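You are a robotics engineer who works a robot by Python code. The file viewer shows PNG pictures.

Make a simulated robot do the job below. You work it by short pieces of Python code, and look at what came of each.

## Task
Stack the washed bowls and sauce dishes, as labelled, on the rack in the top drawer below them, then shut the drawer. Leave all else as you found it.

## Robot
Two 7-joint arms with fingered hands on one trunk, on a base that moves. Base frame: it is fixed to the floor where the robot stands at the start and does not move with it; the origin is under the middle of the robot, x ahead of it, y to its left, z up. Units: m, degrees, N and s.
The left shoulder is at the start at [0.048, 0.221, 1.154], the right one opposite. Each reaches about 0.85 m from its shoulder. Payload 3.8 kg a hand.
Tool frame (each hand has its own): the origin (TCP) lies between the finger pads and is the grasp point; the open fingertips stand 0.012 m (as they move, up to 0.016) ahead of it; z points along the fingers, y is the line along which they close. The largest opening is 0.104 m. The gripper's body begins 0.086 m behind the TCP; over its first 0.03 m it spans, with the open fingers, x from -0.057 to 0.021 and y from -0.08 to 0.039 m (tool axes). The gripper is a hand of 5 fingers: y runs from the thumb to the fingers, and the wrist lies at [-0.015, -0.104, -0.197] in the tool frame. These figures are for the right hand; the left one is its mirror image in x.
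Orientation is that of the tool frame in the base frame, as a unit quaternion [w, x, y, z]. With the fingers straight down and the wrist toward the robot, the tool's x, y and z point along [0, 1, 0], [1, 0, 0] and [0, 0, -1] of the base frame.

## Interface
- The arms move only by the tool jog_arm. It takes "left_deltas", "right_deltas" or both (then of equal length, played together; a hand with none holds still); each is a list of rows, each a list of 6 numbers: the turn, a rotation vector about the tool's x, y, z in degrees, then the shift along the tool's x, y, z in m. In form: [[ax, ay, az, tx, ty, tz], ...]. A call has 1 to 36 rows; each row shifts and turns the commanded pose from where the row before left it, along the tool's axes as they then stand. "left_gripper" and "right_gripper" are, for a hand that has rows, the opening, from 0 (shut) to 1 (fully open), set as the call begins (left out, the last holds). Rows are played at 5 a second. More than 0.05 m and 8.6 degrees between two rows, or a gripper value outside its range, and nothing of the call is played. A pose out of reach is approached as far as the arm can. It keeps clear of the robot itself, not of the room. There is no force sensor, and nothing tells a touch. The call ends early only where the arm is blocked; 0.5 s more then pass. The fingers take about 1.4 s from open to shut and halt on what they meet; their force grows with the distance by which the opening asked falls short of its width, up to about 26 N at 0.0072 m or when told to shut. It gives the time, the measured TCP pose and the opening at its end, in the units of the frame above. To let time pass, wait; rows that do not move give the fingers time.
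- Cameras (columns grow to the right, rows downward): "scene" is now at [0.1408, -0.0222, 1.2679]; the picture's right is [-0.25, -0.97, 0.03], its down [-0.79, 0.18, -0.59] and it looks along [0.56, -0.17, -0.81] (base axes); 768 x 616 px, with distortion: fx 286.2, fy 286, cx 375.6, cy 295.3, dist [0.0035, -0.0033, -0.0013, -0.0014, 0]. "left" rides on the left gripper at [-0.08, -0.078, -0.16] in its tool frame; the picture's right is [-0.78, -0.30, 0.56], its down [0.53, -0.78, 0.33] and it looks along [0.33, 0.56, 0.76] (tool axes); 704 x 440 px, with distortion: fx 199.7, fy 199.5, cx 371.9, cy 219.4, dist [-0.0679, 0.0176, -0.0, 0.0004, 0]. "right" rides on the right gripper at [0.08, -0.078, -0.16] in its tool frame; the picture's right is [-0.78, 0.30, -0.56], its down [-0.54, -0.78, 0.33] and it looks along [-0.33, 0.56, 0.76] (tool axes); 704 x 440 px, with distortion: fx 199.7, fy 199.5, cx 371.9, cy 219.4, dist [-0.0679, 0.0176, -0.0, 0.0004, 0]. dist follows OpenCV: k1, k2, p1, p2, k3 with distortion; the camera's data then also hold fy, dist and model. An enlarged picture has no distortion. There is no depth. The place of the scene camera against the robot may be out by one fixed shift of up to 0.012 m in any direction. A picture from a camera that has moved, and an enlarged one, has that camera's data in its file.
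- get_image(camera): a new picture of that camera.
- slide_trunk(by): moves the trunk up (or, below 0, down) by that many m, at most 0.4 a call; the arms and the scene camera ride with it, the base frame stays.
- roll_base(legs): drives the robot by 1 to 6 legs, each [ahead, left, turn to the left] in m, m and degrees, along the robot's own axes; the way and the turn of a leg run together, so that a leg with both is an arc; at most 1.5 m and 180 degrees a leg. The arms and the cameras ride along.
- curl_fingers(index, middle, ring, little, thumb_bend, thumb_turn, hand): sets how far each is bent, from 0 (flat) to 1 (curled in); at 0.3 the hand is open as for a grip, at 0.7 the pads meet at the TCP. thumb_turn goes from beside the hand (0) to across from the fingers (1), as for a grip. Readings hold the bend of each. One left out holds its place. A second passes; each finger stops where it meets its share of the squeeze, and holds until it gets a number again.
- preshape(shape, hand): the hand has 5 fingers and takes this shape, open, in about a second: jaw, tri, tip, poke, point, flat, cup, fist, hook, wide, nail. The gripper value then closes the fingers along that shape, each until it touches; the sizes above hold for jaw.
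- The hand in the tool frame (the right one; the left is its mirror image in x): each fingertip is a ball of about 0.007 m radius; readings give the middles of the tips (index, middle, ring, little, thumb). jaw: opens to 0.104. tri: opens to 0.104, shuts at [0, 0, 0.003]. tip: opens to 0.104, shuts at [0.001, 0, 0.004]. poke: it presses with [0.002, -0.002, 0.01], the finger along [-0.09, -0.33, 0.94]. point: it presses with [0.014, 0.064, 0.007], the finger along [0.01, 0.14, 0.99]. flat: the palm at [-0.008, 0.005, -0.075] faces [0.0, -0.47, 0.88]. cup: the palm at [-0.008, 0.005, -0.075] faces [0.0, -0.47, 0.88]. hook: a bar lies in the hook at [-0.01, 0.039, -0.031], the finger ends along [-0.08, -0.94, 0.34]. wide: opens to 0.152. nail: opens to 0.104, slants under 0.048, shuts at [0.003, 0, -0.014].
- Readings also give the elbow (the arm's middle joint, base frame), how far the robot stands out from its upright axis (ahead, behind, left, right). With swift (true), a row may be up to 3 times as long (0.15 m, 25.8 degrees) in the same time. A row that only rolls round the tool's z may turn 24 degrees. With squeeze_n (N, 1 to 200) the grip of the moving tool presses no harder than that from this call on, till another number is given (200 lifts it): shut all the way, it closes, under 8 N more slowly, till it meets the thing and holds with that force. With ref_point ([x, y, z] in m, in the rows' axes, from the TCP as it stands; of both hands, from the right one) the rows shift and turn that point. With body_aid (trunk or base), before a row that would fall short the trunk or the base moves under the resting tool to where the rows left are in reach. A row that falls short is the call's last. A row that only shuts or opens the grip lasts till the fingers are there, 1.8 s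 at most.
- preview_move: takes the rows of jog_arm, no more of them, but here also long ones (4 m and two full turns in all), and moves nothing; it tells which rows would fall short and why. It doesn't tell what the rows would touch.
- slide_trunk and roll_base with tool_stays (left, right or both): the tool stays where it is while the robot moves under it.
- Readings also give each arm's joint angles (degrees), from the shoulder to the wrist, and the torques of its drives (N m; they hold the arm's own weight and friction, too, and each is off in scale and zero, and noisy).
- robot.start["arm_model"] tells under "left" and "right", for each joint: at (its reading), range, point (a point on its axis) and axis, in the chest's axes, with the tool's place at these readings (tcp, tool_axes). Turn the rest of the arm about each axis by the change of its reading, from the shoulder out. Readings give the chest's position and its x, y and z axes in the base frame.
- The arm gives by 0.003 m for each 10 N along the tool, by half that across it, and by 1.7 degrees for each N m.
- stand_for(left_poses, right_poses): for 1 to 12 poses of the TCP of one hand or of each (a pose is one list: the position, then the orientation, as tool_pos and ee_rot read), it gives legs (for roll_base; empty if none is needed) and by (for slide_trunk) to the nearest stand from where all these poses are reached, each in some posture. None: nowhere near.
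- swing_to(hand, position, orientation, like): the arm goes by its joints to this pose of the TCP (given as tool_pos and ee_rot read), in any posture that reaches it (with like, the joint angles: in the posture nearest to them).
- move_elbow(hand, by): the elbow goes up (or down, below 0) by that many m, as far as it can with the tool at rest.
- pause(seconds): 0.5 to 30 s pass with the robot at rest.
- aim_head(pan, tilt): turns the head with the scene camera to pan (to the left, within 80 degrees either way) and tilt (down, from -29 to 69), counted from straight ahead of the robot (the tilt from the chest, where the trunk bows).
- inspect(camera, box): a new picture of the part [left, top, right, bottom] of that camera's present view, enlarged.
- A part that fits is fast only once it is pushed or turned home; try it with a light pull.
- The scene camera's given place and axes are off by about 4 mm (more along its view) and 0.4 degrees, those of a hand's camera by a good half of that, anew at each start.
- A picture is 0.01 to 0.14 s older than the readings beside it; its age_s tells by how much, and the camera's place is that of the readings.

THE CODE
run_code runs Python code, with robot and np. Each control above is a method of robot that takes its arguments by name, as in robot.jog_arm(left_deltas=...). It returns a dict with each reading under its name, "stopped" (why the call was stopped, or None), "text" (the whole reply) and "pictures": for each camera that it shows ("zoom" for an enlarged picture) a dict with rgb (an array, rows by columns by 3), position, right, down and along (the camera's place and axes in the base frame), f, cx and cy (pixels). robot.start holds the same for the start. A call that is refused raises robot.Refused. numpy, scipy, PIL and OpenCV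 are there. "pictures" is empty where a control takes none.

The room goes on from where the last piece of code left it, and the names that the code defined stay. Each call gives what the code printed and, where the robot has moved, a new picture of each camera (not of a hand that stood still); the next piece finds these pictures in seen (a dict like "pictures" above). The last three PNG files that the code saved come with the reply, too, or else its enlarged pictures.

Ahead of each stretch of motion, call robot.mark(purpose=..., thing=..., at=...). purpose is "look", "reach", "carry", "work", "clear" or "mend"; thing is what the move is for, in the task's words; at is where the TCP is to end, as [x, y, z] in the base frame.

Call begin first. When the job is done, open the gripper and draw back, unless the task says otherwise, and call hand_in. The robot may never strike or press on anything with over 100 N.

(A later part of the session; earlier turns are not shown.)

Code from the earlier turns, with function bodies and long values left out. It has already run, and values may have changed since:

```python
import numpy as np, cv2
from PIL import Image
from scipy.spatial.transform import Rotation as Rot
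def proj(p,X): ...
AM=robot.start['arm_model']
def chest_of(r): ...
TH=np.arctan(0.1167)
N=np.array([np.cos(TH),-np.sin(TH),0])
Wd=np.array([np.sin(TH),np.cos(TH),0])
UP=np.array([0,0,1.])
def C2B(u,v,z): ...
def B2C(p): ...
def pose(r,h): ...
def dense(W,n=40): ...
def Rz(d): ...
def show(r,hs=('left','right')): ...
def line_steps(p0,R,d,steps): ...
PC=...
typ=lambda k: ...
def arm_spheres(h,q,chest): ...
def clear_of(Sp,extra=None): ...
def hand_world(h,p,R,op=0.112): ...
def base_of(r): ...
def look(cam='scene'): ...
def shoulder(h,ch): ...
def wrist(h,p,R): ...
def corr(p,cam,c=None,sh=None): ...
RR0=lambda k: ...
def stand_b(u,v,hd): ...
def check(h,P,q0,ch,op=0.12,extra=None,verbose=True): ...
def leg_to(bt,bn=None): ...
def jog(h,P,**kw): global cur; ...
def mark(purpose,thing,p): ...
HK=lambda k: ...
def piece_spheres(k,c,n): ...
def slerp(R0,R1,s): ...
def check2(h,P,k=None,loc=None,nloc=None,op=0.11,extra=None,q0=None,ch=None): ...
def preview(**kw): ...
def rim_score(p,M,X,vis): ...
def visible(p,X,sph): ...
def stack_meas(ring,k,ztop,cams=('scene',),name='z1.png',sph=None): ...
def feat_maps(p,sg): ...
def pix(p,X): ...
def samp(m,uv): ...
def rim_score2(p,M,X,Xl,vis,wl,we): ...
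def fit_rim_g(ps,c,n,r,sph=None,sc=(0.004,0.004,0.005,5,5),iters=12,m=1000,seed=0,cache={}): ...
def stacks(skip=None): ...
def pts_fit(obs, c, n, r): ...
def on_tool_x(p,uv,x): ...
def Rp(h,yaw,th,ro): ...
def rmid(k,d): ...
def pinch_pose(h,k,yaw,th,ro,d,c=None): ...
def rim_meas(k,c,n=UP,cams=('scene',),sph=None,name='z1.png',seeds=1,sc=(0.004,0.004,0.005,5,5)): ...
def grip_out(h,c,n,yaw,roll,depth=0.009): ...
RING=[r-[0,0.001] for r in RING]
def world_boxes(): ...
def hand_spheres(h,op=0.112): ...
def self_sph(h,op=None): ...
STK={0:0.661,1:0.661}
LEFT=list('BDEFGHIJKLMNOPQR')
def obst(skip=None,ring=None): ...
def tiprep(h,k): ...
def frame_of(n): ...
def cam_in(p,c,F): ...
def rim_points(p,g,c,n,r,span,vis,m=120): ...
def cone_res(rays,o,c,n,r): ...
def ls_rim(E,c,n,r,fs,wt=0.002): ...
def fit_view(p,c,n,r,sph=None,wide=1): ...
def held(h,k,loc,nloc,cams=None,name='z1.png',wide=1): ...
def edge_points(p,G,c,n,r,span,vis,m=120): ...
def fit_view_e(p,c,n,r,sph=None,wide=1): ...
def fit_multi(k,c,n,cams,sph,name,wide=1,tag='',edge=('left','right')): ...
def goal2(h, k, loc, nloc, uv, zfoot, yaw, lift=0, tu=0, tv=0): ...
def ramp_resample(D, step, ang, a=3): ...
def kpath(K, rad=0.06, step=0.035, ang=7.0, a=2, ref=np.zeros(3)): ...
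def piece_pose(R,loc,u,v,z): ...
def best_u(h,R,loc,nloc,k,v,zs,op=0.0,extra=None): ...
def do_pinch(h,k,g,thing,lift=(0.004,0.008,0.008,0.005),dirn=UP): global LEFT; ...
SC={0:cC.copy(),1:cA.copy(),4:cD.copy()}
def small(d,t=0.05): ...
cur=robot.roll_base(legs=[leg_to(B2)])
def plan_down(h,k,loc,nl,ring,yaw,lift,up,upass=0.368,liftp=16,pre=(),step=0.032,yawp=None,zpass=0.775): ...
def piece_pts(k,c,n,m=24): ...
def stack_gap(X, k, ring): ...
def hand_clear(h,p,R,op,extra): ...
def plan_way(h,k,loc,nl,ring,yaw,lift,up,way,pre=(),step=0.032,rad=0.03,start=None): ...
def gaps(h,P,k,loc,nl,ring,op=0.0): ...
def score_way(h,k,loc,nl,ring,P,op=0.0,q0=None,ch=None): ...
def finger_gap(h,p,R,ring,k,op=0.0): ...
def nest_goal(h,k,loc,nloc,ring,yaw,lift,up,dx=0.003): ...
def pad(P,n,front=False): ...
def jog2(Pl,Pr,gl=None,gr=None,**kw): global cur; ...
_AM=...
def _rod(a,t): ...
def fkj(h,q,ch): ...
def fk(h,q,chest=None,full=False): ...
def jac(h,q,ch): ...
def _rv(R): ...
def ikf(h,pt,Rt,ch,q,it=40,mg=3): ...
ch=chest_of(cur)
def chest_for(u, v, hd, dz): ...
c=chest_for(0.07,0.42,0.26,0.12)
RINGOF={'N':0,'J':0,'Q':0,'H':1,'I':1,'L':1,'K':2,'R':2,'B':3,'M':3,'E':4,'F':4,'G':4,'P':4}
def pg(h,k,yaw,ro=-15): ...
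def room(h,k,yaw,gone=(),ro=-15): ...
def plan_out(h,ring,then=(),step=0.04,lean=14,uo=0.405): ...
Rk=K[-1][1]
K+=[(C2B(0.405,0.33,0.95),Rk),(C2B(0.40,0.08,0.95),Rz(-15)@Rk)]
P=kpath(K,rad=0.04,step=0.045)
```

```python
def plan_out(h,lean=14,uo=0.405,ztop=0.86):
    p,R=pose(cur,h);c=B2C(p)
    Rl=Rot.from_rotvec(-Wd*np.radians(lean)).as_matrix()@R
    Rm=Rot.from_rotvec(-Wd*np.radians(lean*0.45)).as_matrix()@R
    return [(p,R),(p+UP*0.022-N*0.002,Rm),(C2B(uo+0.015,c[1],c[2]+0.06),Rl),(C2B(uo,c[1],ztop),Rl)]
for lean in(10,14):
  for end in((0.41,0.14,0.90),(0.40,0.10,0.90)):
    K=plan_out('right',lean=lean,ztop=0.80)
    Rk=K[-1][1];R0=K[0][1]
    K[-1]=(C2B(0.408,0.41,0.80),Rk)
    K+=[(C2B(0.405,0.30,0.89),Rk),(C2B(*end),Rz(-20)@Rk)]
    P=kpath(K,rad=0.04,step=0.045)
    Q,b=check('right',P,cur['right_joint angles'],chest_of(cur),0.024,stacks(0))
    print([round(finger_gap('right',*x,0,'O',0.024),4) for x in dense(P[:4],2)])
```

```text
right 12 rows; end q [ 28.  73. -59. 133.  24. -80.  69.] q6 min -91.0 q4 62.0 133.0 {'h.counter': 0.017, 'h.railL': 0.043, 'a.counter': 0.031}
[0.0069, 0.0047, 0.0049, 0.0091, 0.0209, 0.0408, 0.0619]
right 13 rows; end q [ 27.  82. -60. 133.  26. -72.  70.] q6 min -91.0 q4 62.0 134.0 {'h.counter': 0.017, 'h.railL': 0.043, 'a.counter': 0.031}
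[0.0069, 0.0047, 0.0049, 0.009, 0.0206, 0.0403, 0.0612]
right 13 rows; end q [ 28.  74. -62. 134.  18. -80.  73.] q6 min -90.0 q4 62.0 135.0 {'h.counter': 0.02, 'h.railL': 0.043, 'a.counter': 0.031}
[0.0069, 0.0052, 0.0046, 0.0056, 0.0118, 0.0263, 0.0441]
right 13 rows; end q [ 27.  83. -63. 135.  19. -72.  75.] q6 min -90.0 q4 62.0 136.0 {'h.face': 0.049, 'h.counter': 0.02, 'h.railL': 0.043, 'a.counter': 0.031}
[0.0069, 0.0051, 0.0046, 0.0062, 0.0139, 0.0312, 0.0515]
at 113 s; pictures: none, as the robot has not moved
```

```python
K=plan_out('right',lean=11,ztop=0.80)
Rk=K[-1][1]
K[-1]=(C2B(0.408,0.41,0.80),Rk)
K+=[(C2B(0.405,0.30,0.89),Rk),(C2B(0.41,0.14,0.905),Rz(-10)@Rk)]
P=kpath(K,rad=0.04,step=0.045)
pl=pose(cur,'left'); locN=pl[1].T@(PC['N']-pl[0]); nlN=pl[1].T@UP
mark('clear','bowl with blue flower',P[-1][0])
jog2([pl]*len(P),P,gl=0,squeeze_n=200)
show(cur); tiprep('left','N'); print(cur['right_fingertips'])
c2,n2=fit_multi('O',SC[0],UP,['scene'],self_sph('right'),'z1.png',1,'O')
l2,n2=held('left','N',locN,nlN,name='z2.png')
```

```text
t 116.0 stopped None base [0.1188, 0.4097, -6.5] chest [0.0964, 0.4131, 1.2809] [0.9928, -0.1158, -0.0311] trunk [-0.352, 0.105]
left uvz [0.6641 0.8415 0.9297] [-0.211, 0.961, -0.103, 0.144] open 0.0 q [56.7, 37.5, -35.6, 47.3, 62.8, -81.1, -104.9] tq [16.91, 4.48, 4.76, 3.96, 0.3, 0.15, -0.01] elbow [0.3939, 0.7657, 1.1604]
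right uvz [0.4103 0.1402 0.9068] [0.036, 0.736, 0.664, -0.127] open 0.0195 q [29.0, 77.9, -61.0, 135.0, 24.1, -71.7, 62.5] tq [6.63, 6.36, 6.7, 3.45, -0.71, -0.15, 0.02] elbow [0.1329, -0.0978, 1.2087]
open 0.0 dz [-0.0182 -0.0139 -0.0029  0.0086 -0.0096] r [0.0546 0.0564 0.0597 0.073  0.0452]
[[0.0059, 0.0181, 0.0046], [-0.0109, 0.0167, 0.0042], [-0.0279, 0.0188, -0.0004], [-0.0422, 0.0203, -0.0118], [-0.0001, -0.0195, 0.003]]
   scene rim [0.4107 0.4202 0.6744] foot [0.4117 0.4193 0.6183] tilt [-1.1  0.8] q 0.97
O O rim [0.4107 0.4202 0.6744] foot [0.4117 0.4193 0.6183] tilt [-1.1  0.8]
   left rim [0.6637 0.8921 0.9412] foot [0.6648 0.8928 0.885 ] tilt [-1.1 -0.7] q 0.9
   scene rim [0.6529 0.8807 0.9504] foot [0.6541 0.8806 0.8942] tilt [-1.2  0. ] q 0.83
held N rim [0.6583 0.8864 0.9458] foot [0.6594 0.8867 0.8896] tilt [-1.1 -0.4]
   loc [-0.0085 -0.0472  0.0029] change [-0.0058  0.0034 -0.0095] 1.3
at 116 s; pictures: scene, right, left, z1.png, z2.png
```

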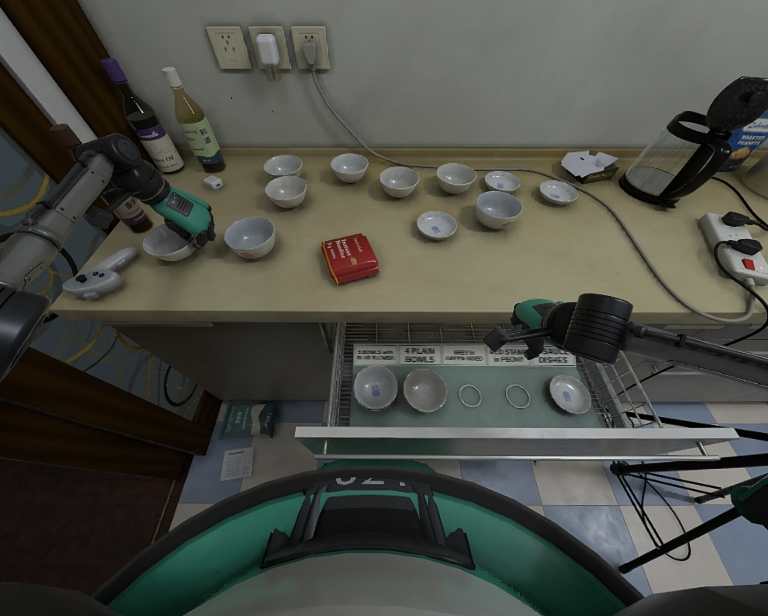

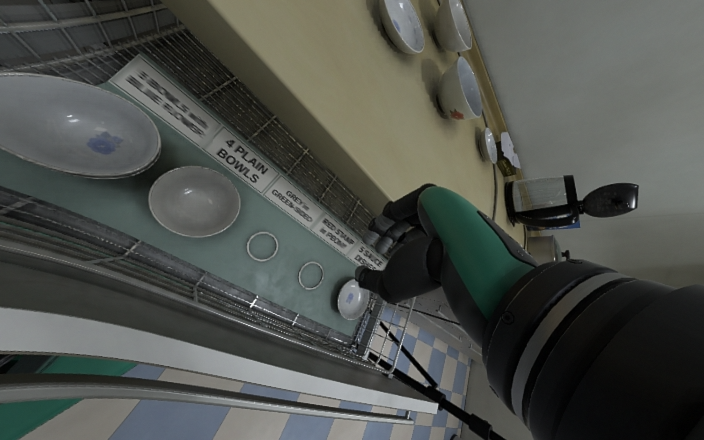

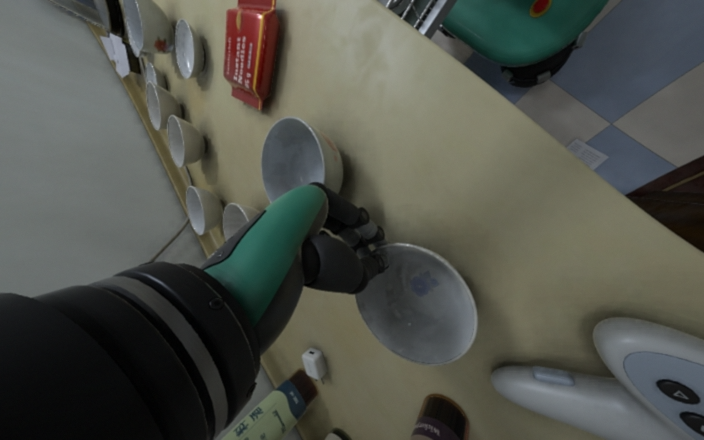

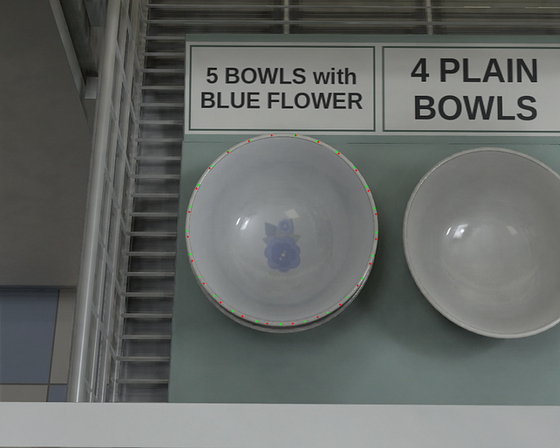

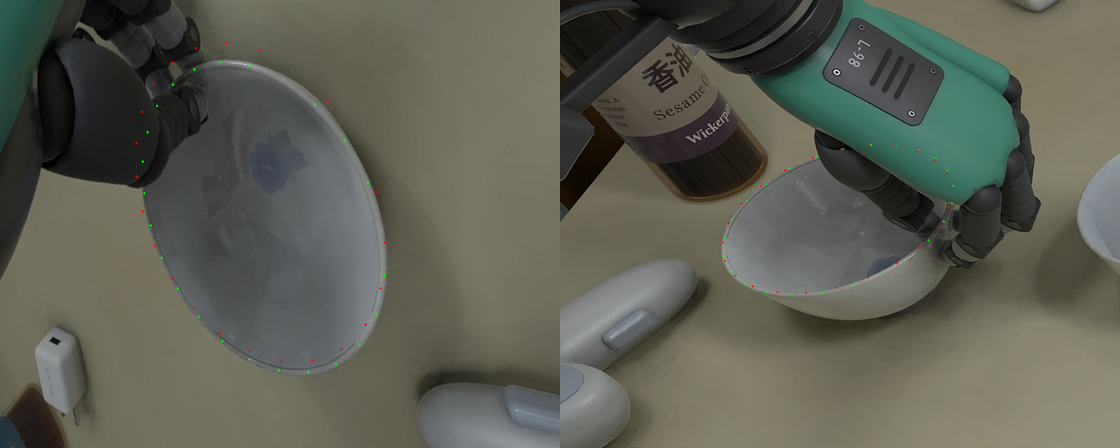

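```python
LEFT=[x for x in LEFT if x!='N']
locN,nlN=held('left','N',locN,nlN,cams=['left'],name='z2.png')
def way_for(ring,dz=0):
    z=SC[ring][2]-0.6605
    return [(0.88,24,0.365),(0.80+z*0.5,26,0.365),(0.745+z,28,0.375),(0.715+z,26,0.386),(0.699+z,16,0.402)]
p0,R0=pose(cur,'left');c0=B2C(p0+R0@locN)
for yaw in(-10,-20,-30,-40):
    Rm=goal2('left','N',locN,nlN,(0,0),0,-70,lift=6)[1];Rm2=goal2('left','N',locN,nlN,(0,0),0,yaw-5,lift=14)[1]
    pre=[(p0+UP*0.03,R0),piece_pose(Rm,locN,0.50,0.78,0.99),piece_pose(Rm2,locN,0.375,0.47,0.97)]
    P,g=plan_way('left','N',locN,nlN,0,yaw,8,0.0195,way_for(0),pre=pre,step=0.036)
    b,Q=score_way('left','N',locN,nlN,0,P)
    print(yaw,len(P),b,Q[-1].round(),Q[:,5].min().round(),Q[:,3].max().round(),[x[1] for x in gaps('left',P,'N',locN,nlN,0)[-5:]],round(finger_gap('left',*g,0,'N',0.002),4))
```

```text
left rim [0.6639 0.8922 0.9408] foot [0.6652 0.893  0.8847] tilt [-1.3 -0.8] q 0.93
held N rim [0.6639 0.8922 0.9408] foot [0.6652 0.893  0.8847] tilt [-1.3 -0.8]
   loc [-0.0052 -0.0505  0.0111] change [-0.0025  0.0001 -0.0013] 1.7
-10 26 {'h.counter': 0.009, 'p.face': 0.033, 'p.counter': 0.0, 'p.railF': 0.028, 'p.s2': 0.027} [ 27.   5. -66.  66.   2. -69.  44.] -108.0 127.0 [0.03, 0.0087, 0.005, 0.0034, 0.0031] 0.0015
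-20 26 {'h.counter': 0.009, 'p.face': 0.032, 'p.counter': 0.0, 'p.railF': 0.028, 'p.s2': 0.027} [ 27.   5. -67.  67.   3. -65.  36.] -104.0 128.0 [0.0307, 0.0088, 0.005, 0.0034, 0.0031] 0.0014
-30 27 {'h.face': 0.026, 'h.counter': 0.012, 'p.face': 0.031, 'p.counter': 0.0, 'p.railF': 0.027, 'p.s2': 0.027} [ 27.   6. -67.  69.   5. -62.  26.] -100.0 129.0 [0.028, 0.0079, 0.005, 0.0034, 0.0031] 0.0015
-40 27 {'h.face': 0.02, 'h.counter': 0.017, 'p.face': 0.031, 'p.counter': 0.0, 'p.railF': 0.028, 'p.s2': 0.027} [ 26.   7. -67.  70.   7. -59.  16.] -96.0 130.0 [0.0271, 0.0079, 0.0051, 0.0035, 0.0031] 0.0014
at 116 s; pictures: z2.png
```

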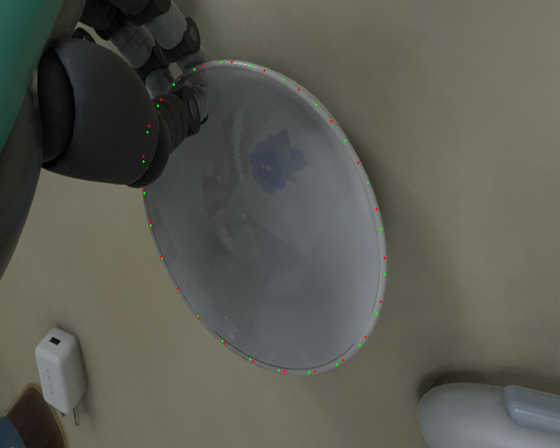

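```python
p0,R0=pose(cur,'left')
P=line_steps(p0,R0,(UP-0.15*N)/np.linalg.norm(UP-0.15*N),(0.004,0.009,0.012,0.01))
mark('carry','bowl with blue flower',P[-1][0]); jog('left',P)
locN,nlN=held('left','N',locN,nlN,cams=['left'],name='z2.png',wide=2)
def hands_gap(Pl,Pr,opl=0.024,opr=0.024):
    n=max(len(Pl),len(Pr));m=9
    for a,b in zip(pad(list(Pl),n),pad(list(Pr),n)):
        A=hand_world('left',*a,opl);B=hand_world('right',*b,opr)
        m=min(m,(np.linalg.norm(A[:,None,:3]-B[None,:,:3],axis=2)-A[:,3:4]-B[None,:,3]).min())
    return round(float(m),3)
p0,R0=pose(cur,'left');yaw=-38
Rm=goal2('left','N',locN,nlN,(0,0),0,-72,lift=6)[1];Rm2=goal2('left','N',locN,nlN,(0,0),0,yaw-5,lift=14)[1]
pre=[piece_pose(Rm,locN,0.50,0.79,0.985),piece_pose(Rm2,locN,0.375,0.48,0.965)]
P,g=plan_way('left','N',locN,nlN,0,yaw,8.5,0.0195,way_for(0),pre=pre,step=0.036)
b,Q=score_way('left','N',locN,nlN,0,P)
print(len(P),b,[x[1] for x in gaps('left',P,'N',locN,nlN,0)[-5:]],round(finger_gap('left',*g,0,'N',0.002),4),hands_gap(P,[pose(cur,'right')]))
check2('left',P,'N',locN,nlN,0.0,obst(None,0));print(preview(left=P))
```

```text
left rim [0.6554 0.8906 0.9738] foot [0.6609 0.8891 0.9179] tilt [-5.6  1.5] q 0.94
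held N rim [0.6554 0.8906 0.9738] foot [0.6609 0.8891 0.9179] tilt [-5.6  1.5]
   loc [-0.007  -0.0483  0.0115] change [-0.0018  0.0022  0.0004] 4.9
26 {'h.face': 0.033, 'h.counter': 0.014, 'p.face': 0.031, 'p.counter': 0.032, 'p.railF': 0.027, 'p.s2': 0.027} [0.0288, 0.0087, 0.0052, 0.0034, 0.0027] 0.001 0.081
left 25 rows; end q [ 27.   7. -65.  69.  13. -59.  12.] q6 min -96.0 q4 54.0 127.0 {'h.face': 0.034, 'h.counter': 0.016, 'h.s2': 0.038, 'h.M': 0.029, 'a.counter': 0.043}
  piece {'face': 0.031, 'counter': 0.032, 'railL': 0.04, 'railF': 0.027, 's2': 0.027}
True
at 117 s; pictures: scene, left, z2.png
```

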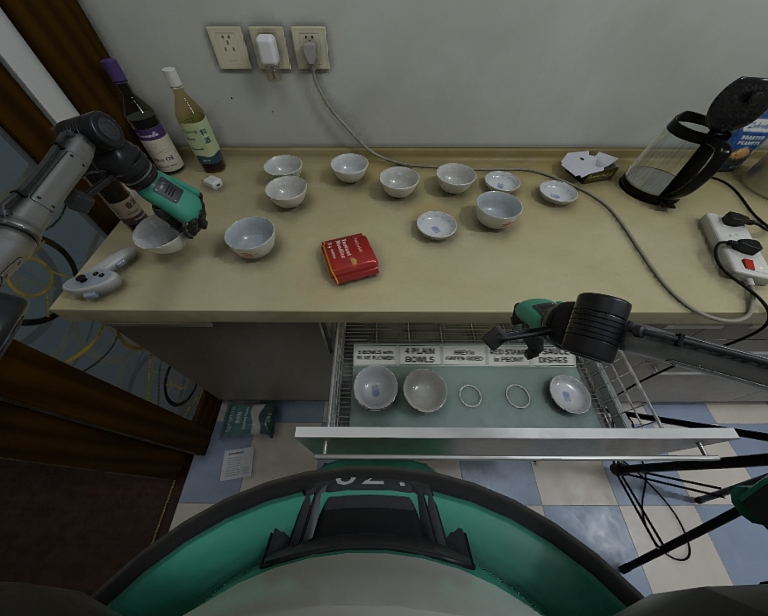

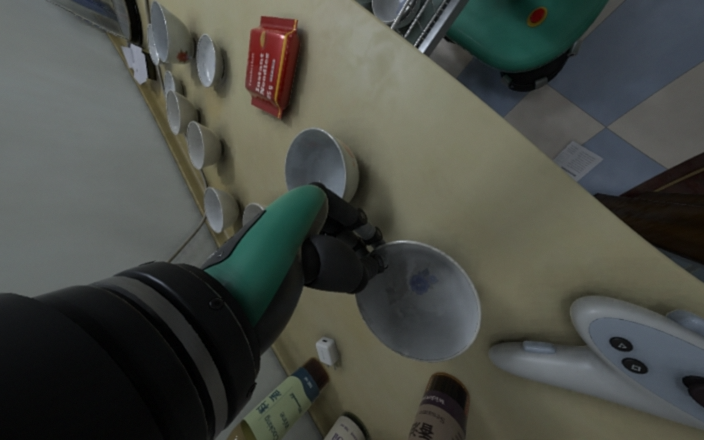

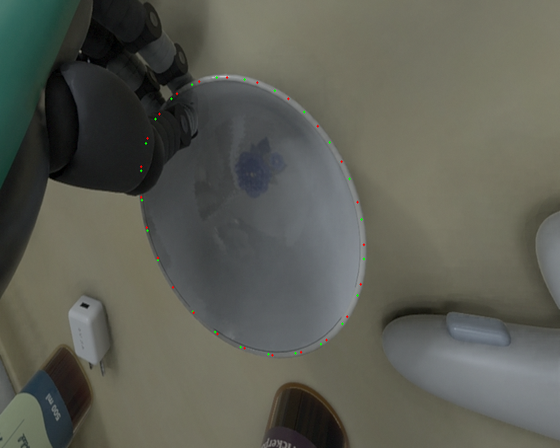

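```python
mark('carry','bowl with blue flower',g[0]); jog('left',P)
show(cur,['left'])
l2,n2=held('left','N',locN,nlN)
```

```text
t 122.7 stopped None base [0.1188, 0.4097, -6.4] chest [0.0981, 0.4118, 1.2805] [0.9928, -0.1157, -0.0307] trunk [-0.352, 0.105]
left uvz [0.4499 0.391  0.6903] [-0.181, 0.929, 0.321, 0.024] open 0.0 q [26.3, 6.4, -64.4, 68.3, 12.5, -59.3, 11.9] tq [10.69, -4.78, 3.15, 5.97, -0.15, 0.2, -0.01] elbow [0.2962, 0.6197, 1.0169]
   left rim [0.4085 0.4228 0.6894] foot [0.4164 0.4152 0.6343] tilt [-8.1  7.7] q 0.88
   scene rim [0.4087 0.422  0.6914] foot [0.4169 0.414  0.6364] tilt [-8.4  8.2] q 0.98
held N rim [0.4086 0.4224 0.6904] foot [0.4167 0.4146 0.6353] tilt [-8.2  8. ]
   loc [-0.0084 -0.0489  0.0152] change [-0.0014 -0.0006  0.0037] 3.3
at 123 s; pictures: scene, left, z1.png
```

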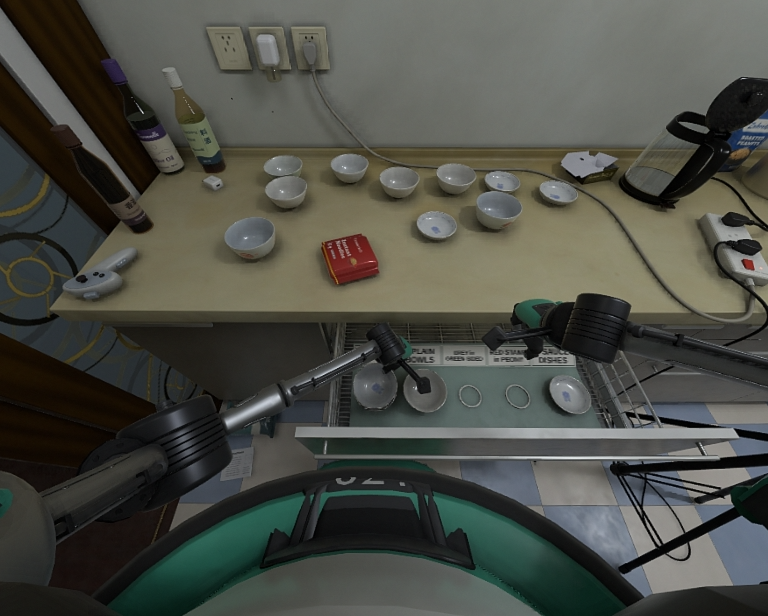

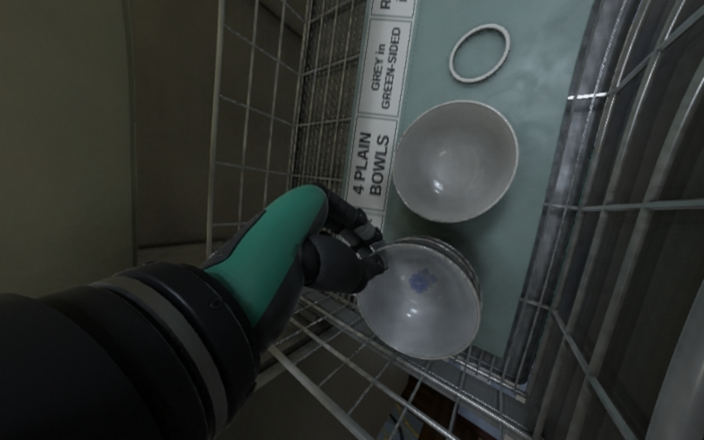

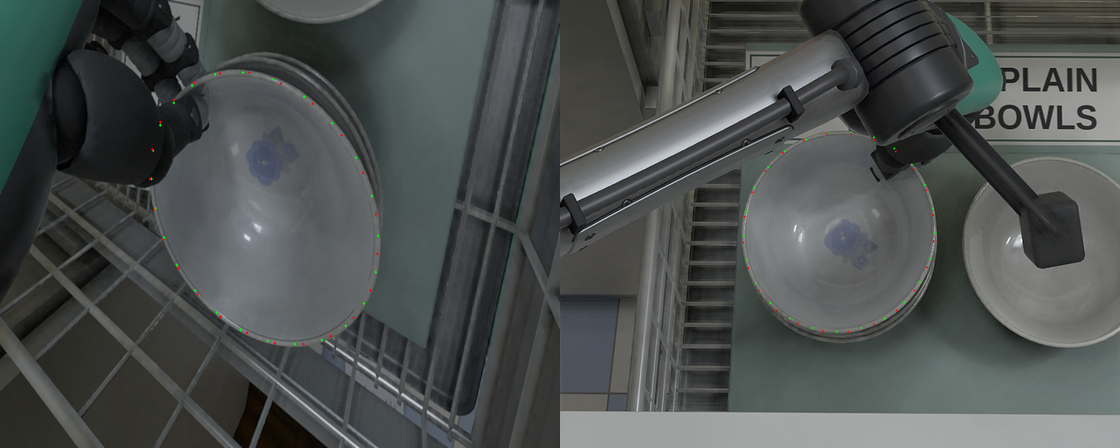

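```python
for q4 in(2,10,20,30,40,120,130,140,144):
    q=np.array([40,20,0,q4,0,-60,0.]);P_=fk('left',q,None,True)[2];print(q4,round(float(np.linalg.norm(P_[5]-P_[1])),3),end='; ')
print()
def inhand(h,k,g,roll=0):
    return g[1].T@(PC[k]-g[0]),g[1].T@UP
def sim_path(h,P,q0,ch,k=None,loc=None,nl=None,op=0.0,extra=None,skip=0):
    q=np.array(q0,float);Q=[];best={};err=0
    for i,(p,R) in enumerate(dense(P,2)):
        q,e=ikf(h,p,R,ch,q,it=6,mg=1);Q.append(q);err=max(err,e)
        if i<skip: continue
        L=[('h.',clear_of(hand_world(h,p,R,op),extra)),('a.',clear_of(arm_spheres(h,q,ch),extra))]
        if k: L.append(('p.',clear_of(piece_spheres(k,p+R@loc,R@nl),extra)))
        for pre_,cl in L:
            for kk,v in cl.items(): best[pre_+kk]=min(best.get(pre_+kk,9),v)
    Q=np.array(Q);return Q,best,err
def qrep(Q): return 'q4 %d..%d q6 %d..%d q1 %d..%d q2 %d..%d q7 %d..%d'%(Q[:,3].min(),Q[:,3].max(),Q[:,5].min(),Q[:,5].max(),Q[:,0].min(),Q[:,0].max(),Q[:,1].min(),Q[:,1].max(),Q[:,6].min(),Q[:,6].max())
for dz in(0.12,0.06):
  print('dz',dz)
  for k,vb,yaw,ro in(('G',0.16,-90,-20),('G',0.16,-90,-28),('F',0.16,-70,-30),('F',0.13,-80,-30),('E',0.16,-30,-15),('B',0.16,-90,-15),('H',0.3,-90,-28),('I',0.5,-100,-28),('J',0.5,-90,-32),('L',0.66,-90,-15),('K',0.66,-90,-32),('M',0.45,-90,-15)):
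    ch=chest_for(0.078,vb,-90,dz);g=pg('left',k,yaw,ro)
    d=np.linalg.norm(wrist('left',*g)-shoulder('left',ch))
    q,e=ikf('left',*g,ch,[20,70,-30,40,20,-70,-40])
    print(k,vb,yaw,ro,'d %.3f e %.4f'%(d,e),q.round(),B2C(fk('left',q,ch,True)[2][3]).round(2))
```

```text
2 0.621; 10 0.623; 20 0.621; 30 0.614; 40 0.603; 120 0.363; 130 0.317; 140 0.27; 144 0.25; 
dz 0.12
G 0.16 -90 -20 d 0.616 e 0.0001 [ 28.  66.  -7.  28.  67. -57. -64.] [0.57 0.06 1.19]
G 0.16 -90 -28 d 0.594 e 0.0000 [  4.  73.  -6.  46.  75. -47. -53.] [0.58 0.11 1.19]
F 0.16 -70 -30 d 0.605 e 0.0002 [-37.  83.   6.  38. 103. -35. -48.] [0.59 0.14 1.23]
F 0.13 -80 -30 d 0.592 e 0.0000 [ 18.  96. -81.  47. 160. -23. -83.] [0.59 0.11 1.28]
E 0.16 -30 -15 d 0.479 e 0.0000 [  39.  126. -117.   91.  124.  -12.   -3.] [0.55 0.24 1.39]
B 0.16 -90 -15 d 0.471 e 0.0001 [ 34. 122. -90.  93. 128. -25. -54.] [0.56 0.21 1.39]
H 0.3 -90 -28 d 0.582 e 0.0000 [ 15. 100. -71.  53. 143. -30. -78.] [0.59 0.28 1.3 ]
I 0.5 -100 -28 d 0.565 e 0.0000 [ 19. 102. -71.  61. 138. -28. -82.] [0.59 0.48 1.31]
J 0.5 -90 -32 d 0.611 e 0.0000 [  90.   99. -142.   34.  153.  -36. -104.] [0.59 0.51 1.26]
L 0.66 -90 -15 d 0.542 e 0.0000 [  44.  115. -103.   70.  148.  -34.  -81.] [0.58 0.71 1.35]
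K 0.66 -90 -32 d 0.601 e 0.0000 [  75.  104. -131.   41.  158.  -33. -109.] [0.59 0.7  1.28]
M 0.45 -90 -15 d 0.432 e 0.0001 [  31.  135. -138.  103.   52.   32.    4.] [0.52 0.54 1.44]
dz 0.06
G 0.16 -90 -20 d 0.597 e 0.0000 [  6.  80.  -1.  44.  85. -58. -55.] [0.59 0.1  1.17]
G 0.16 -90 -28 d 0.574 e 0.0001 [  5.  97. -36.  57. 110. -36. -50.] [0.59 0.1  1.24]
F 0.16 -70 -30 d 0.588 e 0.0000 [ 17. 102. -69.  50. 135. -29. -53.] [0.59 0.12 1.25]
F 0.13 -80 -30 d 0.575 e 0.0000 [ 38. 107. -90.  56. 144. -27. -74.] [0.59 0.13 1.26]
E 0.16 -30 -15 d 0.465 e 0.0000 [  43.  137. -112.   94.  126.  -20.   -9.] [0.52 0.25 1.36]
B 0.16 -90 -15 d 0.456 e 0.0001 [ 41. 131. -88.  97. 127. -33. -56.] [0.54 0.23 1.35]
H 0.3 -90 -28 d 0.567 e 0.0000 [ 31. 109. -78.  60. 136. -34. -74.] [0.58 0.29 1.28]
I 0.5 -100 -28 d 0.548 e 0.0000 [ 33. 111. -76.  68. 132. -33. -78.] [0.58 0.5  1.29]
J 0.5 -90 -32 d 0.598 e 0.0000 [  57.  107. -107.   43.  153.  -38. -102.] [0.59 0.52 1.25]
L 0.66 -90 -15 d 0.530 e 0.0000 [ 49. 124. -97.  74. 141. -41. -78.] [0.56 0.72 1.31]
K 0.66 -90 -32 d 0.590 e 0.0000 [  66.  113. -111.   49.  146.  -38. -102.] [0.58 0.71 1.25]
M 0.45 -90 -15 d 0.426 e 0.0000 [  15.  133. -137.  105.   61.   47.    1.] [0.53 0.47 1.39]
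at 123 s; pictures: none, as the robot has not moved
```

```python
def nest_at(h,k,loc,nl,c,yaw,lift,up,dx=0.003):
    p,R=goal2(h,k,loc,nl,c[:2],0,yaw,lift=lift);n=R@nl;rim=p+R@loc;mid=rim-n*HK(k)*0.5
    return p+C2B(c[0],c[1],0)-np.r_[mid[:2],0]+UP*(c[2]+up-rim[2])+Rz(yaw)@N*dx,R
def RG(h,k,loc,nl,yaw,lift): return goal2(h,k,loc,nl,(0,0),0,yaw,lift=lift)[1]
def down_keys(h,k,loc,nl,top,yaw,lf=(14,20,22,20,14),us=(0.375,0.37,0.378,0.388,0.402),ztop=0.965,up=0.02,lift=8):
    # top: uvz of the rim of the piece below
    v=top[1];z=top[2];Hh=HK(k)
    zs=[ztop,max(0.82,z+Hh+0.07),z+Hh+0.028,z+Hh-0.002,z+up+(Hh-up)*0.48]
    K=[piece_pose(RG(h,k,loc,nl,yaw,l),loc,u,v,zz) for l,u,zz in zip(lf,us,zs)]
    return K+[nest_at(h,k,loc,nl,top,yaw,lift,up)]
def run_seq(seq,dz,q,verbose=True,ub=0.078):
    h='left';tops={0:[0.411,0.421,0.6875],1:[0.408,0.2936,0.6605],2:[0.408,0.165,0.647],3:[0.408,0.037,0.652],4:[0.407,-0.0917,0.6315]}
    left=list(LEFT);prev=None
    for k,v1,v2,yp,ro,yd in seq:
        ring=RINGOF[k];ch=chest_for(ub,v1,-90,dz);g=pg(h,k,yp,ro);loc,nl=inhand(h,k,g)
        ex={n:(B2C(PC[n])[:2],RR0(n)+0.0012,PC[n][2]+0.001) for n in left if n!=k};left.remove(k)
        st=fk(h,q,ch);K=[st]
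        if prev is not None:
            c=B2C(st[0]);K+=[(C2B(0.42,c[1],c[2]+0.07),st[1]),(C2B(0.41,c[1],0.95),st[1])]
        K+=[(g[0]+UP*0.08-N*0.03,g[1]),(g[0]-g[1][:,2]*0.025+UP*0.012,g[1]),g]
        Q,b,e=sim_path(h,kpath(K,step=0.045),q,ch,op=0.024,extra=ex,skip=4);q=Q[-1]
        print(k,'reach',qrep(Q),'e %.4f'%e,{a:x for a,x in b.items() if x<0.02},q.round())
        ch2=chest_for(ub,v2,-90,dz);sh=C2B(0,v2-v1,0)
        D=down_keys(h,k,loc,nl,tops[ring],yd);cu=B2C(PC[k])
        K=[(g[0]+sh+UP*0.075-N*0.03,g[1]),piece_pose(RG(h,k,loc,nl,(yp+yd)/2,6),loc,0.56,(cu[1]+v2-v1)*0.3+tops[ring][1]*0.7,1.0)]+D
        exs={'s%d'%(i+1):(RING[i],0.0565 if i<4 else 0.0515,t[2]) for i,t in tops.items() if i!=ring}
        Q,b,e=sim_path(h,kpath(K,step=0.036,ref=loc,rad=0.03),q,ch2,k,loc,nl,extra=exs);q=Q[-1]
        print('   carry',qrep(Q),'e %.4f'%e,{a:x for a,x in b.items() if x<0.025},q.round())
        tops[ring][2]+=0.008 if typ(k)==1 else 0.0135;prev=k
        if k in'BK': tops[ring][2]=0.6655 if k=='B' else 0.6605
seq=[('G',0.14,0.14,-90,-25,-30),('F',0.14,0.14,-80,-28,-30),('E',0.14,0.14,-30,-15,-30),('B',0.14,0.32,-90,-15,-35),('H',0.32,0.53,-90,-28,-30),('I',0.53,0.53,-100,-28,-30),('J',0.53,0.66,-90,-32,-25),('L',0.66,0.66,-90,-15,-35),('K',0.66,0.45,-90,-32,-25),('M',0.45,0.35,-90,-15,-35)]
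ch=chest_for(0.078,0.14,-90,0.12)
q,e=ikf('left',C2B(0.35,-0.2,0.95),Rp('left',-110,20,-15),ch,[20,50,-50,125,10,-90,20]);print(q,e)
run_seq(seq,0.12,q)
```

```text
[ 13.1887  67.2546 -29.2299 133.252   43.1384 -84.5296  23.4819] 6.522196740681707e-05
G reach q4 46..133 q6 -84..-25 q1 0..17 q2 67..120 q7 -55..28 e 0.0001 {'h.counter': 0.0} [ 17.  84. -43.  46. 104. -39. -55.]
   carry q4 66..137 q6 -77..-15 q1 -61..9 q2 103..142 q7 -45..161 e 0.3727 {'h.face': -0.028, 'h.bar': 0.012, 'h.railR': -0.001, 'p.s4': 0.022} [-61. 142.  -8. 107.  66. -62. 162.]
F reach q4 43..135 q6 -93..26 q1 -61..1 q2 94..145 q7 97..170 e 0.0001 {'h.counter': -0.007} [ -1.  94. -63.  43. -18.  27.  98.]
   carry q4 65..138 q6 -75..22 q1 -62..-1 q2 114..145 q7 82..145 e 0.1714 {'h.face': -0.031, 'h.bar': 0.011, 'h.railR': -0.005, 'p.s4': 0.022} [-62. 145.  -5. 119.  60. -38. 138.]
E reach q4 89..142 q6 -48..13 q1 -62..17 q2 120..145 q7 93..137 e 0.0163 {'h.counter': -0.009} [  18.  120. -113.   90.   41.   10.   93.]
   carry q4 92..141 q6 -101..13 q1 3..91 q2 50..145 q7 65..144 e 0.0198 {'h.face': -0.012, 'h.railR': 0.012, 'p.s4': 0.024} [  61.   54. -128.   93.   37.  -60.  132.]
B reach q4 92..142 q6 -93..-54 q1 60..95 q2 53..140 q7 -43..132 e 0.0042 {'h.counter': 0.013} [  94.  132. -111.   94.   84.  -54.  -44.]
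   carry q4 82..132 q6 -93..-54 q1 58..89 q2 52..138 q7 -39..125 e 0.0001 {'h.face': 0.021, 'h.counter': 0.019, 'p.s3': 0.024} [  59.   52. -118.   82.   47.  -54.  111.]
H reach q4 50..128 q6 -88..-39 q1 58..94 q2 52..117 q7 -64..111 e 0.0001 {'h.counter': 0.006} [  94.   98. -124.   50.  107.  -40.  -65.]
   carry q4 69..133 q6 -105..-54 q1 57..92 q2 50..118 q7 -53..124 e 0.0001 {'h.face': -0.002, 'h.counter': 0.024, 'p.s1': 0.015} [  57.   51. -117.   84.   52.  -67.  108.]
I reach q4 57..130 q6 -100..-39 q1 57..91 q2 50..115 q7 -68..110 e 0.0001 {'h.face': 0.019, 'h.counter': 0.014} [  91.   98. -119.   57.  105.  -39.  -68.]
   carry q4 74..133 q6 -106..-53 q1 58..92 q2 52..115 q7 -57..123 e 0.0002 {'h.face': 0.007, 'h.counter': 0.017, 'p.s1': 0.015} [  59.   53. -117.   87.   52.  -68.  108.]
J reach q4 32..132 q6 -100..-41 q1 58..123 q2 52..127 q7 -91..110 e 0.0002 {'h.counter': 0.009} [ 124.  104. -146.   32.  115.  -42.  -92.]
   carry q4 59..133 q6 -110..-45 q1 55..90 q2 53..126 q7 -73..121 e 0.0002 {'h.face': 0.015, 'h.counter': 0.009} [  55.   54. -110.   86.   54.  -75.  105.]
L reach q4 70..135 q6 -104..-51 q1 55..91 q2 53..135 q7 -63..108 e 0.0002 {'h.counter': 0.004} [  91.  123. -113.   70.  102.  -51.  -64.]
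   carry q4 72..120 q6 -96..-54 q1 52..82 q2 48..131 q7 -56..109 e 0.0001 {'h.counter': 0.005, 'p.s1': 0.015} [ 53.  49. -96.  72.  50. -63.  93.]
K reach q4 41..122 q6 -92..-39 q1 52..105 q2 48..129 q7 -95..96 e 0.0001 {'h.counter': -0.001} [ 105.  113. -128.   41.  116.  -41.  -95.]
   carry q4 64..130 q6 -112..-33 q1 47..80 q2 42..131 q7 -81..113 e 0.0002 {'h.face': -0.005, 'p.s2': 0.016, 'p.s4': 0.017} [ 47.  43. -99.  66.  53. -73.  96.]
M reach q4 65..140 q6 -107..-6 q1 -20..115 q2 42..143 q7 20..170 e 0.1483 {'h.face': 0.018, 'h.counter': 0.016} [ -16.  112. -122.  103.  -91.  -60.  170.]
   carry q4 111..135 q6 -70..2 q1 -61..11 q2 121..145 q7 105..170 e 0.1454 {'h.counter': 0.012, 'p.s3': 0.024} [-61. 146.  -4. 112.  61. -27. 134.]
at 123 s; pictures: none, as the robot has not moved
```

```python
K=plan_out('left',lean=11,ztop=0.83)
Rk=K[-1][1]
K[-1]=(C2B(0.405,0.40,0.84),Rk)
Rr=Rp('left',0,20,-20)
K+=[(C2B(0.405,0.50,0.96),slerp(Rk,Rr,0.4) if False else Rk),(C2B(0.42,0.70,1.0),Rr)]
P=kpath(K,rad=0.05,step=0.045)
Q,b=check('left',P,cur['left_joint angles'],chest_of(cur),0.024,obst(None,0))
SC0=SC[0].copy();SC[0]=SC0+UP*0.0135
print([round(finger_gap('left',*x,0,'O',0.024),4) for x in dense(P[:4],2)])
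P=[P[0]]*3+P
if preview(left=P) and min(b.values())>0.008:
    mark('clear','bowl with blue flower',P[-1][0]); jog('left',P,g=0.21)
    show(cur,['left'])
    c2,n2=fit_multi('N',SC[0],UP,['scene'],self_sph('left'),'z1.png',1,'N')
```

```text
left 15 rows; end q [  16.   50.  -21.  133.   33. -111.   29.] q6 min -111.0 q4 68.0 137.0 {'h.face': 0.035, 'h.counter': 0.012, 'h.s2': 0.036, 'a.counter': 0.04}
[0.0055, 0.0026, 0.0018, 0.0072, 0.0188, 0.039, 0.0598]
t 127.8 stopped None base [0.1188, 0.4097, -6.4] chest [0.0973, 0.4125, 1.281] [0.9928, -0.1157, -0.0309] trunk [-0.352, 0.105]
left uvz [0.4188 0.6995 0.9986] [-0.24, 0.745, 0.622, 0.014] open 0.0222 q [19.5, 55.5, -25.1, 132.8, 37.1, -108.0, 33.0] tq [8.8, 5.41, 5.75, 2.86, -0.42, 0.16, 0.04] elbow [0.2673, 0.8481, 1.1209]
   scene rim [0.4101 0.421  0.6875] foot [0.4125 0.42   0.6313] tilt [-2.4  1.1] q 0.98
N N rim [0.4101 0.421  0.6875] foot [0.4125 0.42   0.6313] tilt [-2.4  1.1]
at 128 s; pictures: scene, left, z1.png
```

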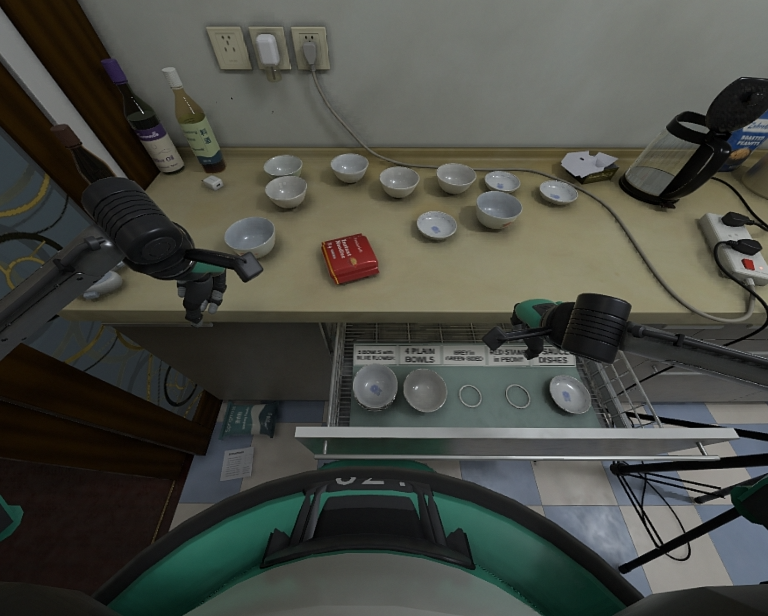

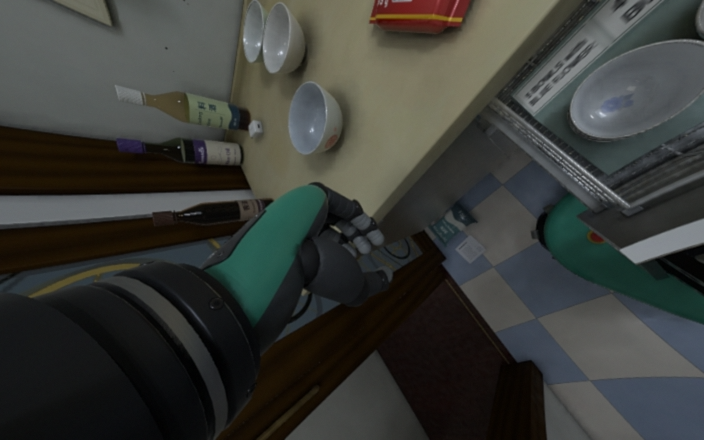

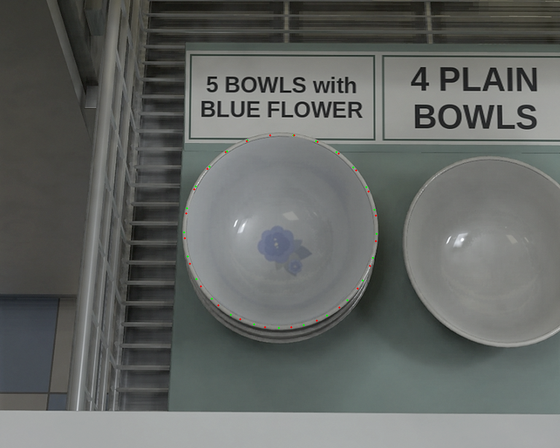

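```python
STK[0]=0.689; SC[0]=C2B(0.411,0.4208,0.6875)
robot.mark(purpose='look',thing='floor beside the robot',at=[round(x,3) for x in cur['left_tool_pos']])
cur=robot.aim_head(pan=-80,tilt=30)
ps=look('scene');
im=Image.fromarray(ps['rgb']).resize((1536,1232),Image.LANCZOS)
from PIL import ImageDraw
d=ImageDraw.Draw(im);pc=corr(ps,'scene')
for u in np.arange(-1.0,0.6,0.25):
    for v in np.arange(-1.5,0.6,0.25):
        X=C2B(u,v,0)
        if (X-pc['position'])@pc['along']>0.2:
            x=np.array(proj(pc,X)).ravel()*2
            if 0<x[0]<1536 and 0<x[1]<1232: d.ellipse([x[0]-3,x[1]-3,x[0]+3,x[1]+3],fill=(255,0,0)); d.text((x[0]+4,x[1]),'%.2f,%.2f'%(u,v),fill=(255,255,0))
im.save('s.png')
```

```text
at 130 s; pictures: scene, s.png
```

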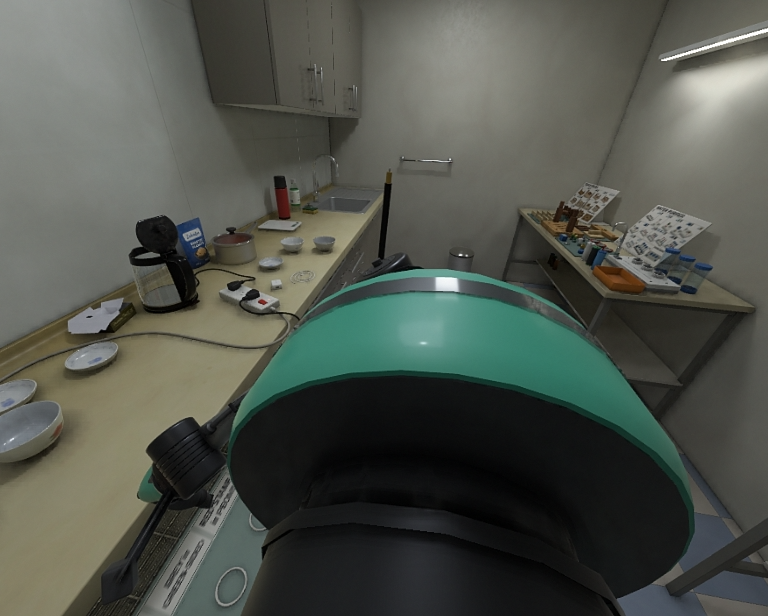

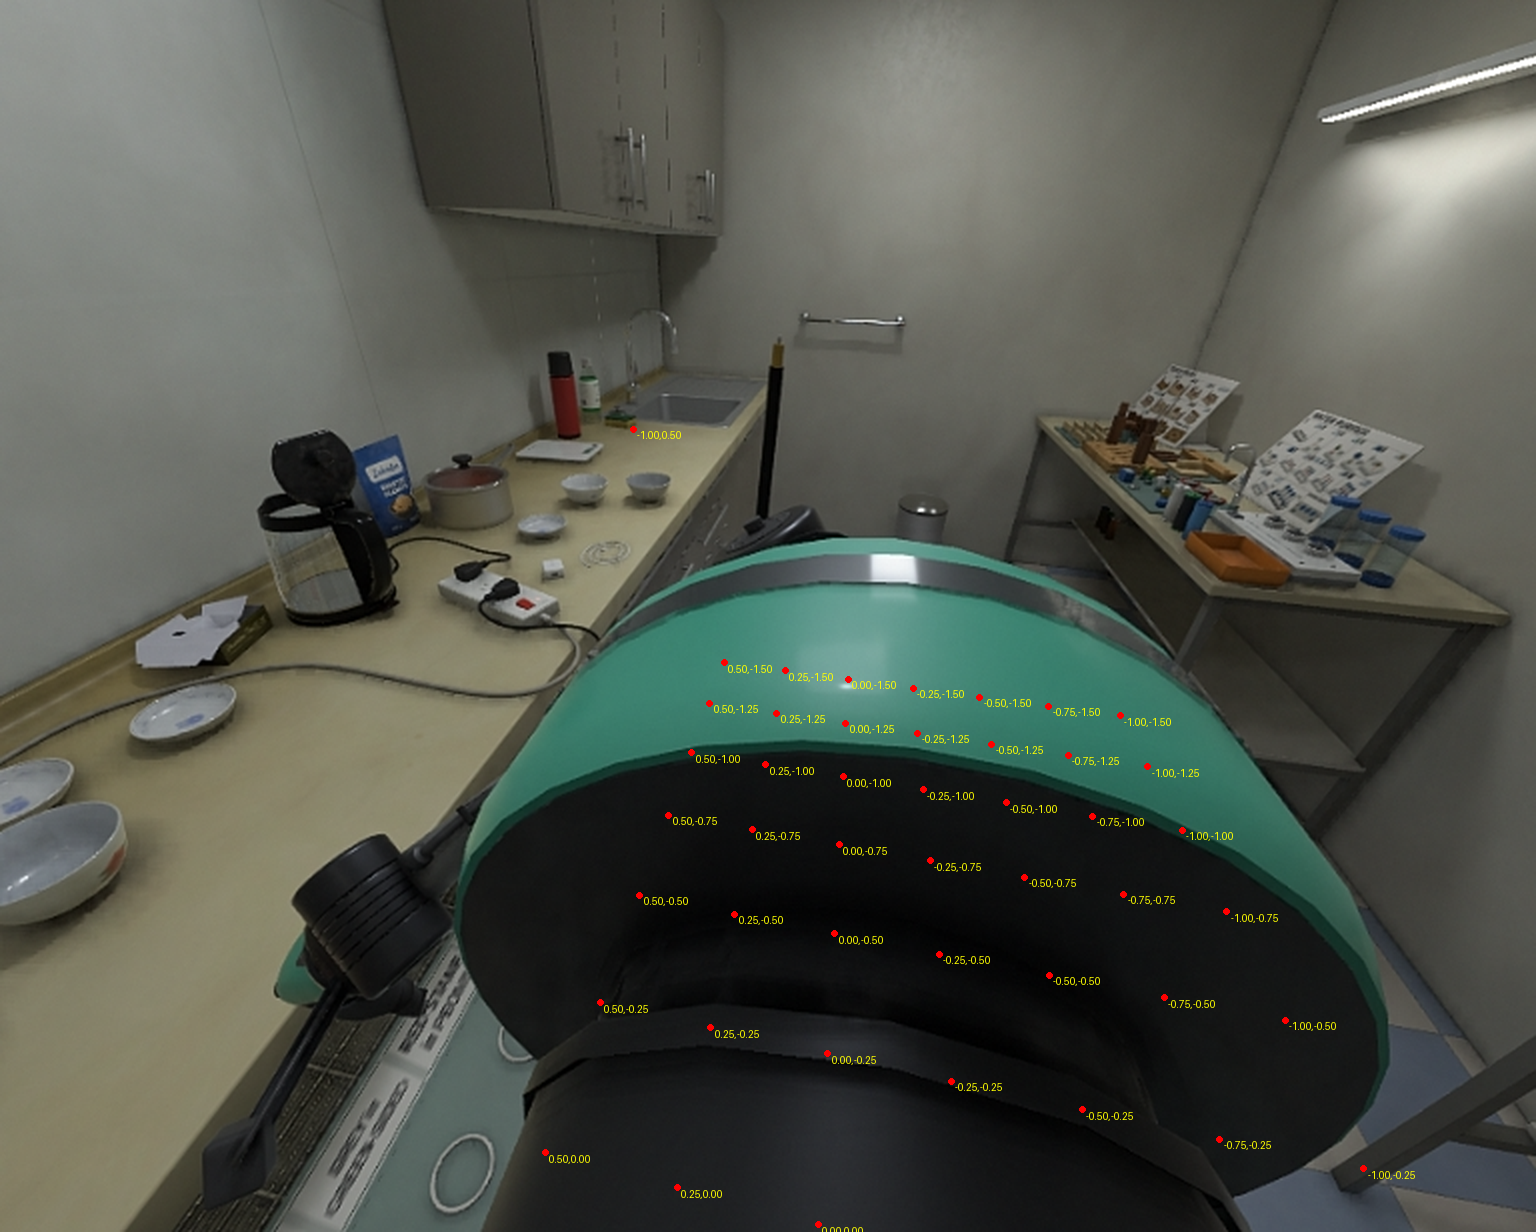

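```python
def arc_pts(b0,leg,n=12):
    out=[]
    for s in np.linspace(0,1,n):
        th=np.radians(leg[2])*s
        V=np.eye(2) if abs(th)<1e-9 else np.array([[np.sin(th),-(1-np.cos(th))],[1-np.cos(th),np.sin(th)]])/th
        d=Rz(b0[2])[:2,:2]@(V@(np.array(leg[:2])*s)); out.append(np.r_[b0[:2]+d,b0[2]+leg[2]*s])
    return out
def legs_for(stands):
    b=base_of(cur);L=[];pts=[]
    for s in stands:
        bt=stand_b(*s);l=leg_to(bt,b);L.append(l);pts+=arc_pts(b,l);b=bt
    return L,pts
def leg_u(b):
    return max(B2C(np.r_[b[:2],0]+Rz(b[2])@np.array([x,y,0]))[0] for x,y in((0.125,0.14),(0.125,-0.14),(-0.2,0.14),(-0.2,-0.14)))
L,pts=legs_for([(0.01,0.31,-48),(0.07,0.14,-90)])
print(np.round(L,3),[round(leg_u(b),3) for b in pts])
```

```text
[[ -0.011  -0.13  -48.256]
 [  0.184  -0.005 -42.   ]] [np.float64(0.196), np.float64(0.204), np.float64(0.211), np.float64(0.217), np.float64(0.221), np.float64(0.223), np.float64(0.223), np.float64(0.221), np.float64(0.218), np.float64(0.213), np.float64(0.206), np.float64(0.198), np.float64(0.198), np.float64(0.208), np.float64(0.216), np.float64(0.223), np.float64(0.227), np.float64(0.23), np.float64(0.232), np.float64(0.231), np.float64(0.228), np.float64(0.224), np.float64(0.218), np.float64(0.21)]
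at 130 s; pictures: none, as the robot has not moved
```

```python
for mid in((-0.03,0.33,-65),(-0.03,0.30,-70),(-0.02,0.30,-80),(-0.04,0.28,-90),(-0.05,0.32,-75)):
    L,pts=legs_for([mid,(0.07,0.14,-90)])
    u=[leg_u(b) for b in pts];print(mid,np.round(L,3).tolist(),round(max(u[:12]),3),round(max(u[12:]),3))
```

```text
(-0.03, 0.33, -65) [[-0.038, -0.138, -65.256], [0.209, 0.057, -25.0]] 0.217 0.21
(-0.03, 0.3, -70) [[-0.014, -0.167, -70.256], [0.176, 0.071, -20.0]] 0.225 0.21
(-0.02, 0.3, -80) [[0.009, -0.164, -80.256], [0.167, 0.076, -10.0]] 0.236 0.21
(-0.04, 0.28, -90) [[0.023, -0.197, -90.256], [0.14, 0.11, 0.0]] 0.24 0.21
(-0.05, 0.32, -75) [[-0.037, -0.165, -75.256], [0.195, 0.096, -15.0]] 0.219 0.21
at 130 s; pictures: none, as the robot has not moved
```

```python
L,pts=legs_for([(-0.04,0.33,-62),(0.07,0.14,-90)])
print([round(leg_u(b),3) for b in pts])
gG=pg('left','G',-90,-25)
mark('reach','sauce dish',gG[0])
cur=robot.roll_base(legs=L)
print(cur['text'][:300])
cur=robot.aim_head(pan=38,tilt=48)
show(cur);b=base_of(cur);print(B2C(np.r_[b[:2],0]),b[2]+np.degrees(TH))
```

```text
[np.float64(0.196), np.float64(0.203), np.float64(0.208), np.float64(0.211), np.float64(0.212), np.float64(0.209), np.float64(0.204), np.float64(0.197), np.float64(0.186), np.float64(0.174), np.float64(0.159), np.float64(0.142), np.float64(0.142), np.float64(0.154), np.float64(0.164), np.float64(0.174), np.float64(0.182), np.float64(0.19), np.float64(0.196), np.float64(0.201), np.float64(0.205), np.float64(0.208), np.float64(0.209), np.float64(0.21)]
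time: 139.8
left_tool_pos: [0.3126, -0.251, 0.9993]
left_ee_rot: [-0.157, 0.966, -0.095, 0.181]
left_opening: 0.0222
left_shape: jaw
left_bend: [0.62, 0.62, 0.62, 0.61, 0.62, 1.0]
left_fingertips: [[-0.0062, 0.0174, 0.0036], [0.01, 0.0182, 0.0044], [0.0267, 0.019, -0.0001], [0.0429, 0.0217, -0.0115]
t 142.2 stopped None base [0.0815, 0.1284, -97.6] chest [0.0824, 0.1518, 1.2802] [-0.1282, -0.9913, -0.031] trunk [-0.351, 0.106]
left uvz [ 0.3402 -0.2146  0.9988] [-0.158, 0.966, -0.095, 0.179] open 0.0222 q [19.5, 55.6, -25.1, 132.7, 37.1, -107.9, 32.9] tq [8.71, 5.78, 5.8, 2.84, -0.49, 0.07, 0.03] elbow [0.5206, -0.0244, 1.1218]
right uvz [-0.22   -0.1977  0.9065] [-0.066, 0.989, -0.061, -0.115] open 0.0195 q [29.1, 77.6, -60.9, 134.9, 24.1, -72.2, 62.9] tq [6.83, 6.91, 6.86, 3.13, -0.63, -0.07, -0.01] elbow [-0.4261, 0.1226, 1.2079]
[0.0661 0.137  0.    ] -90.94369074813969
at 142 s; pictures: scene, right, left
```

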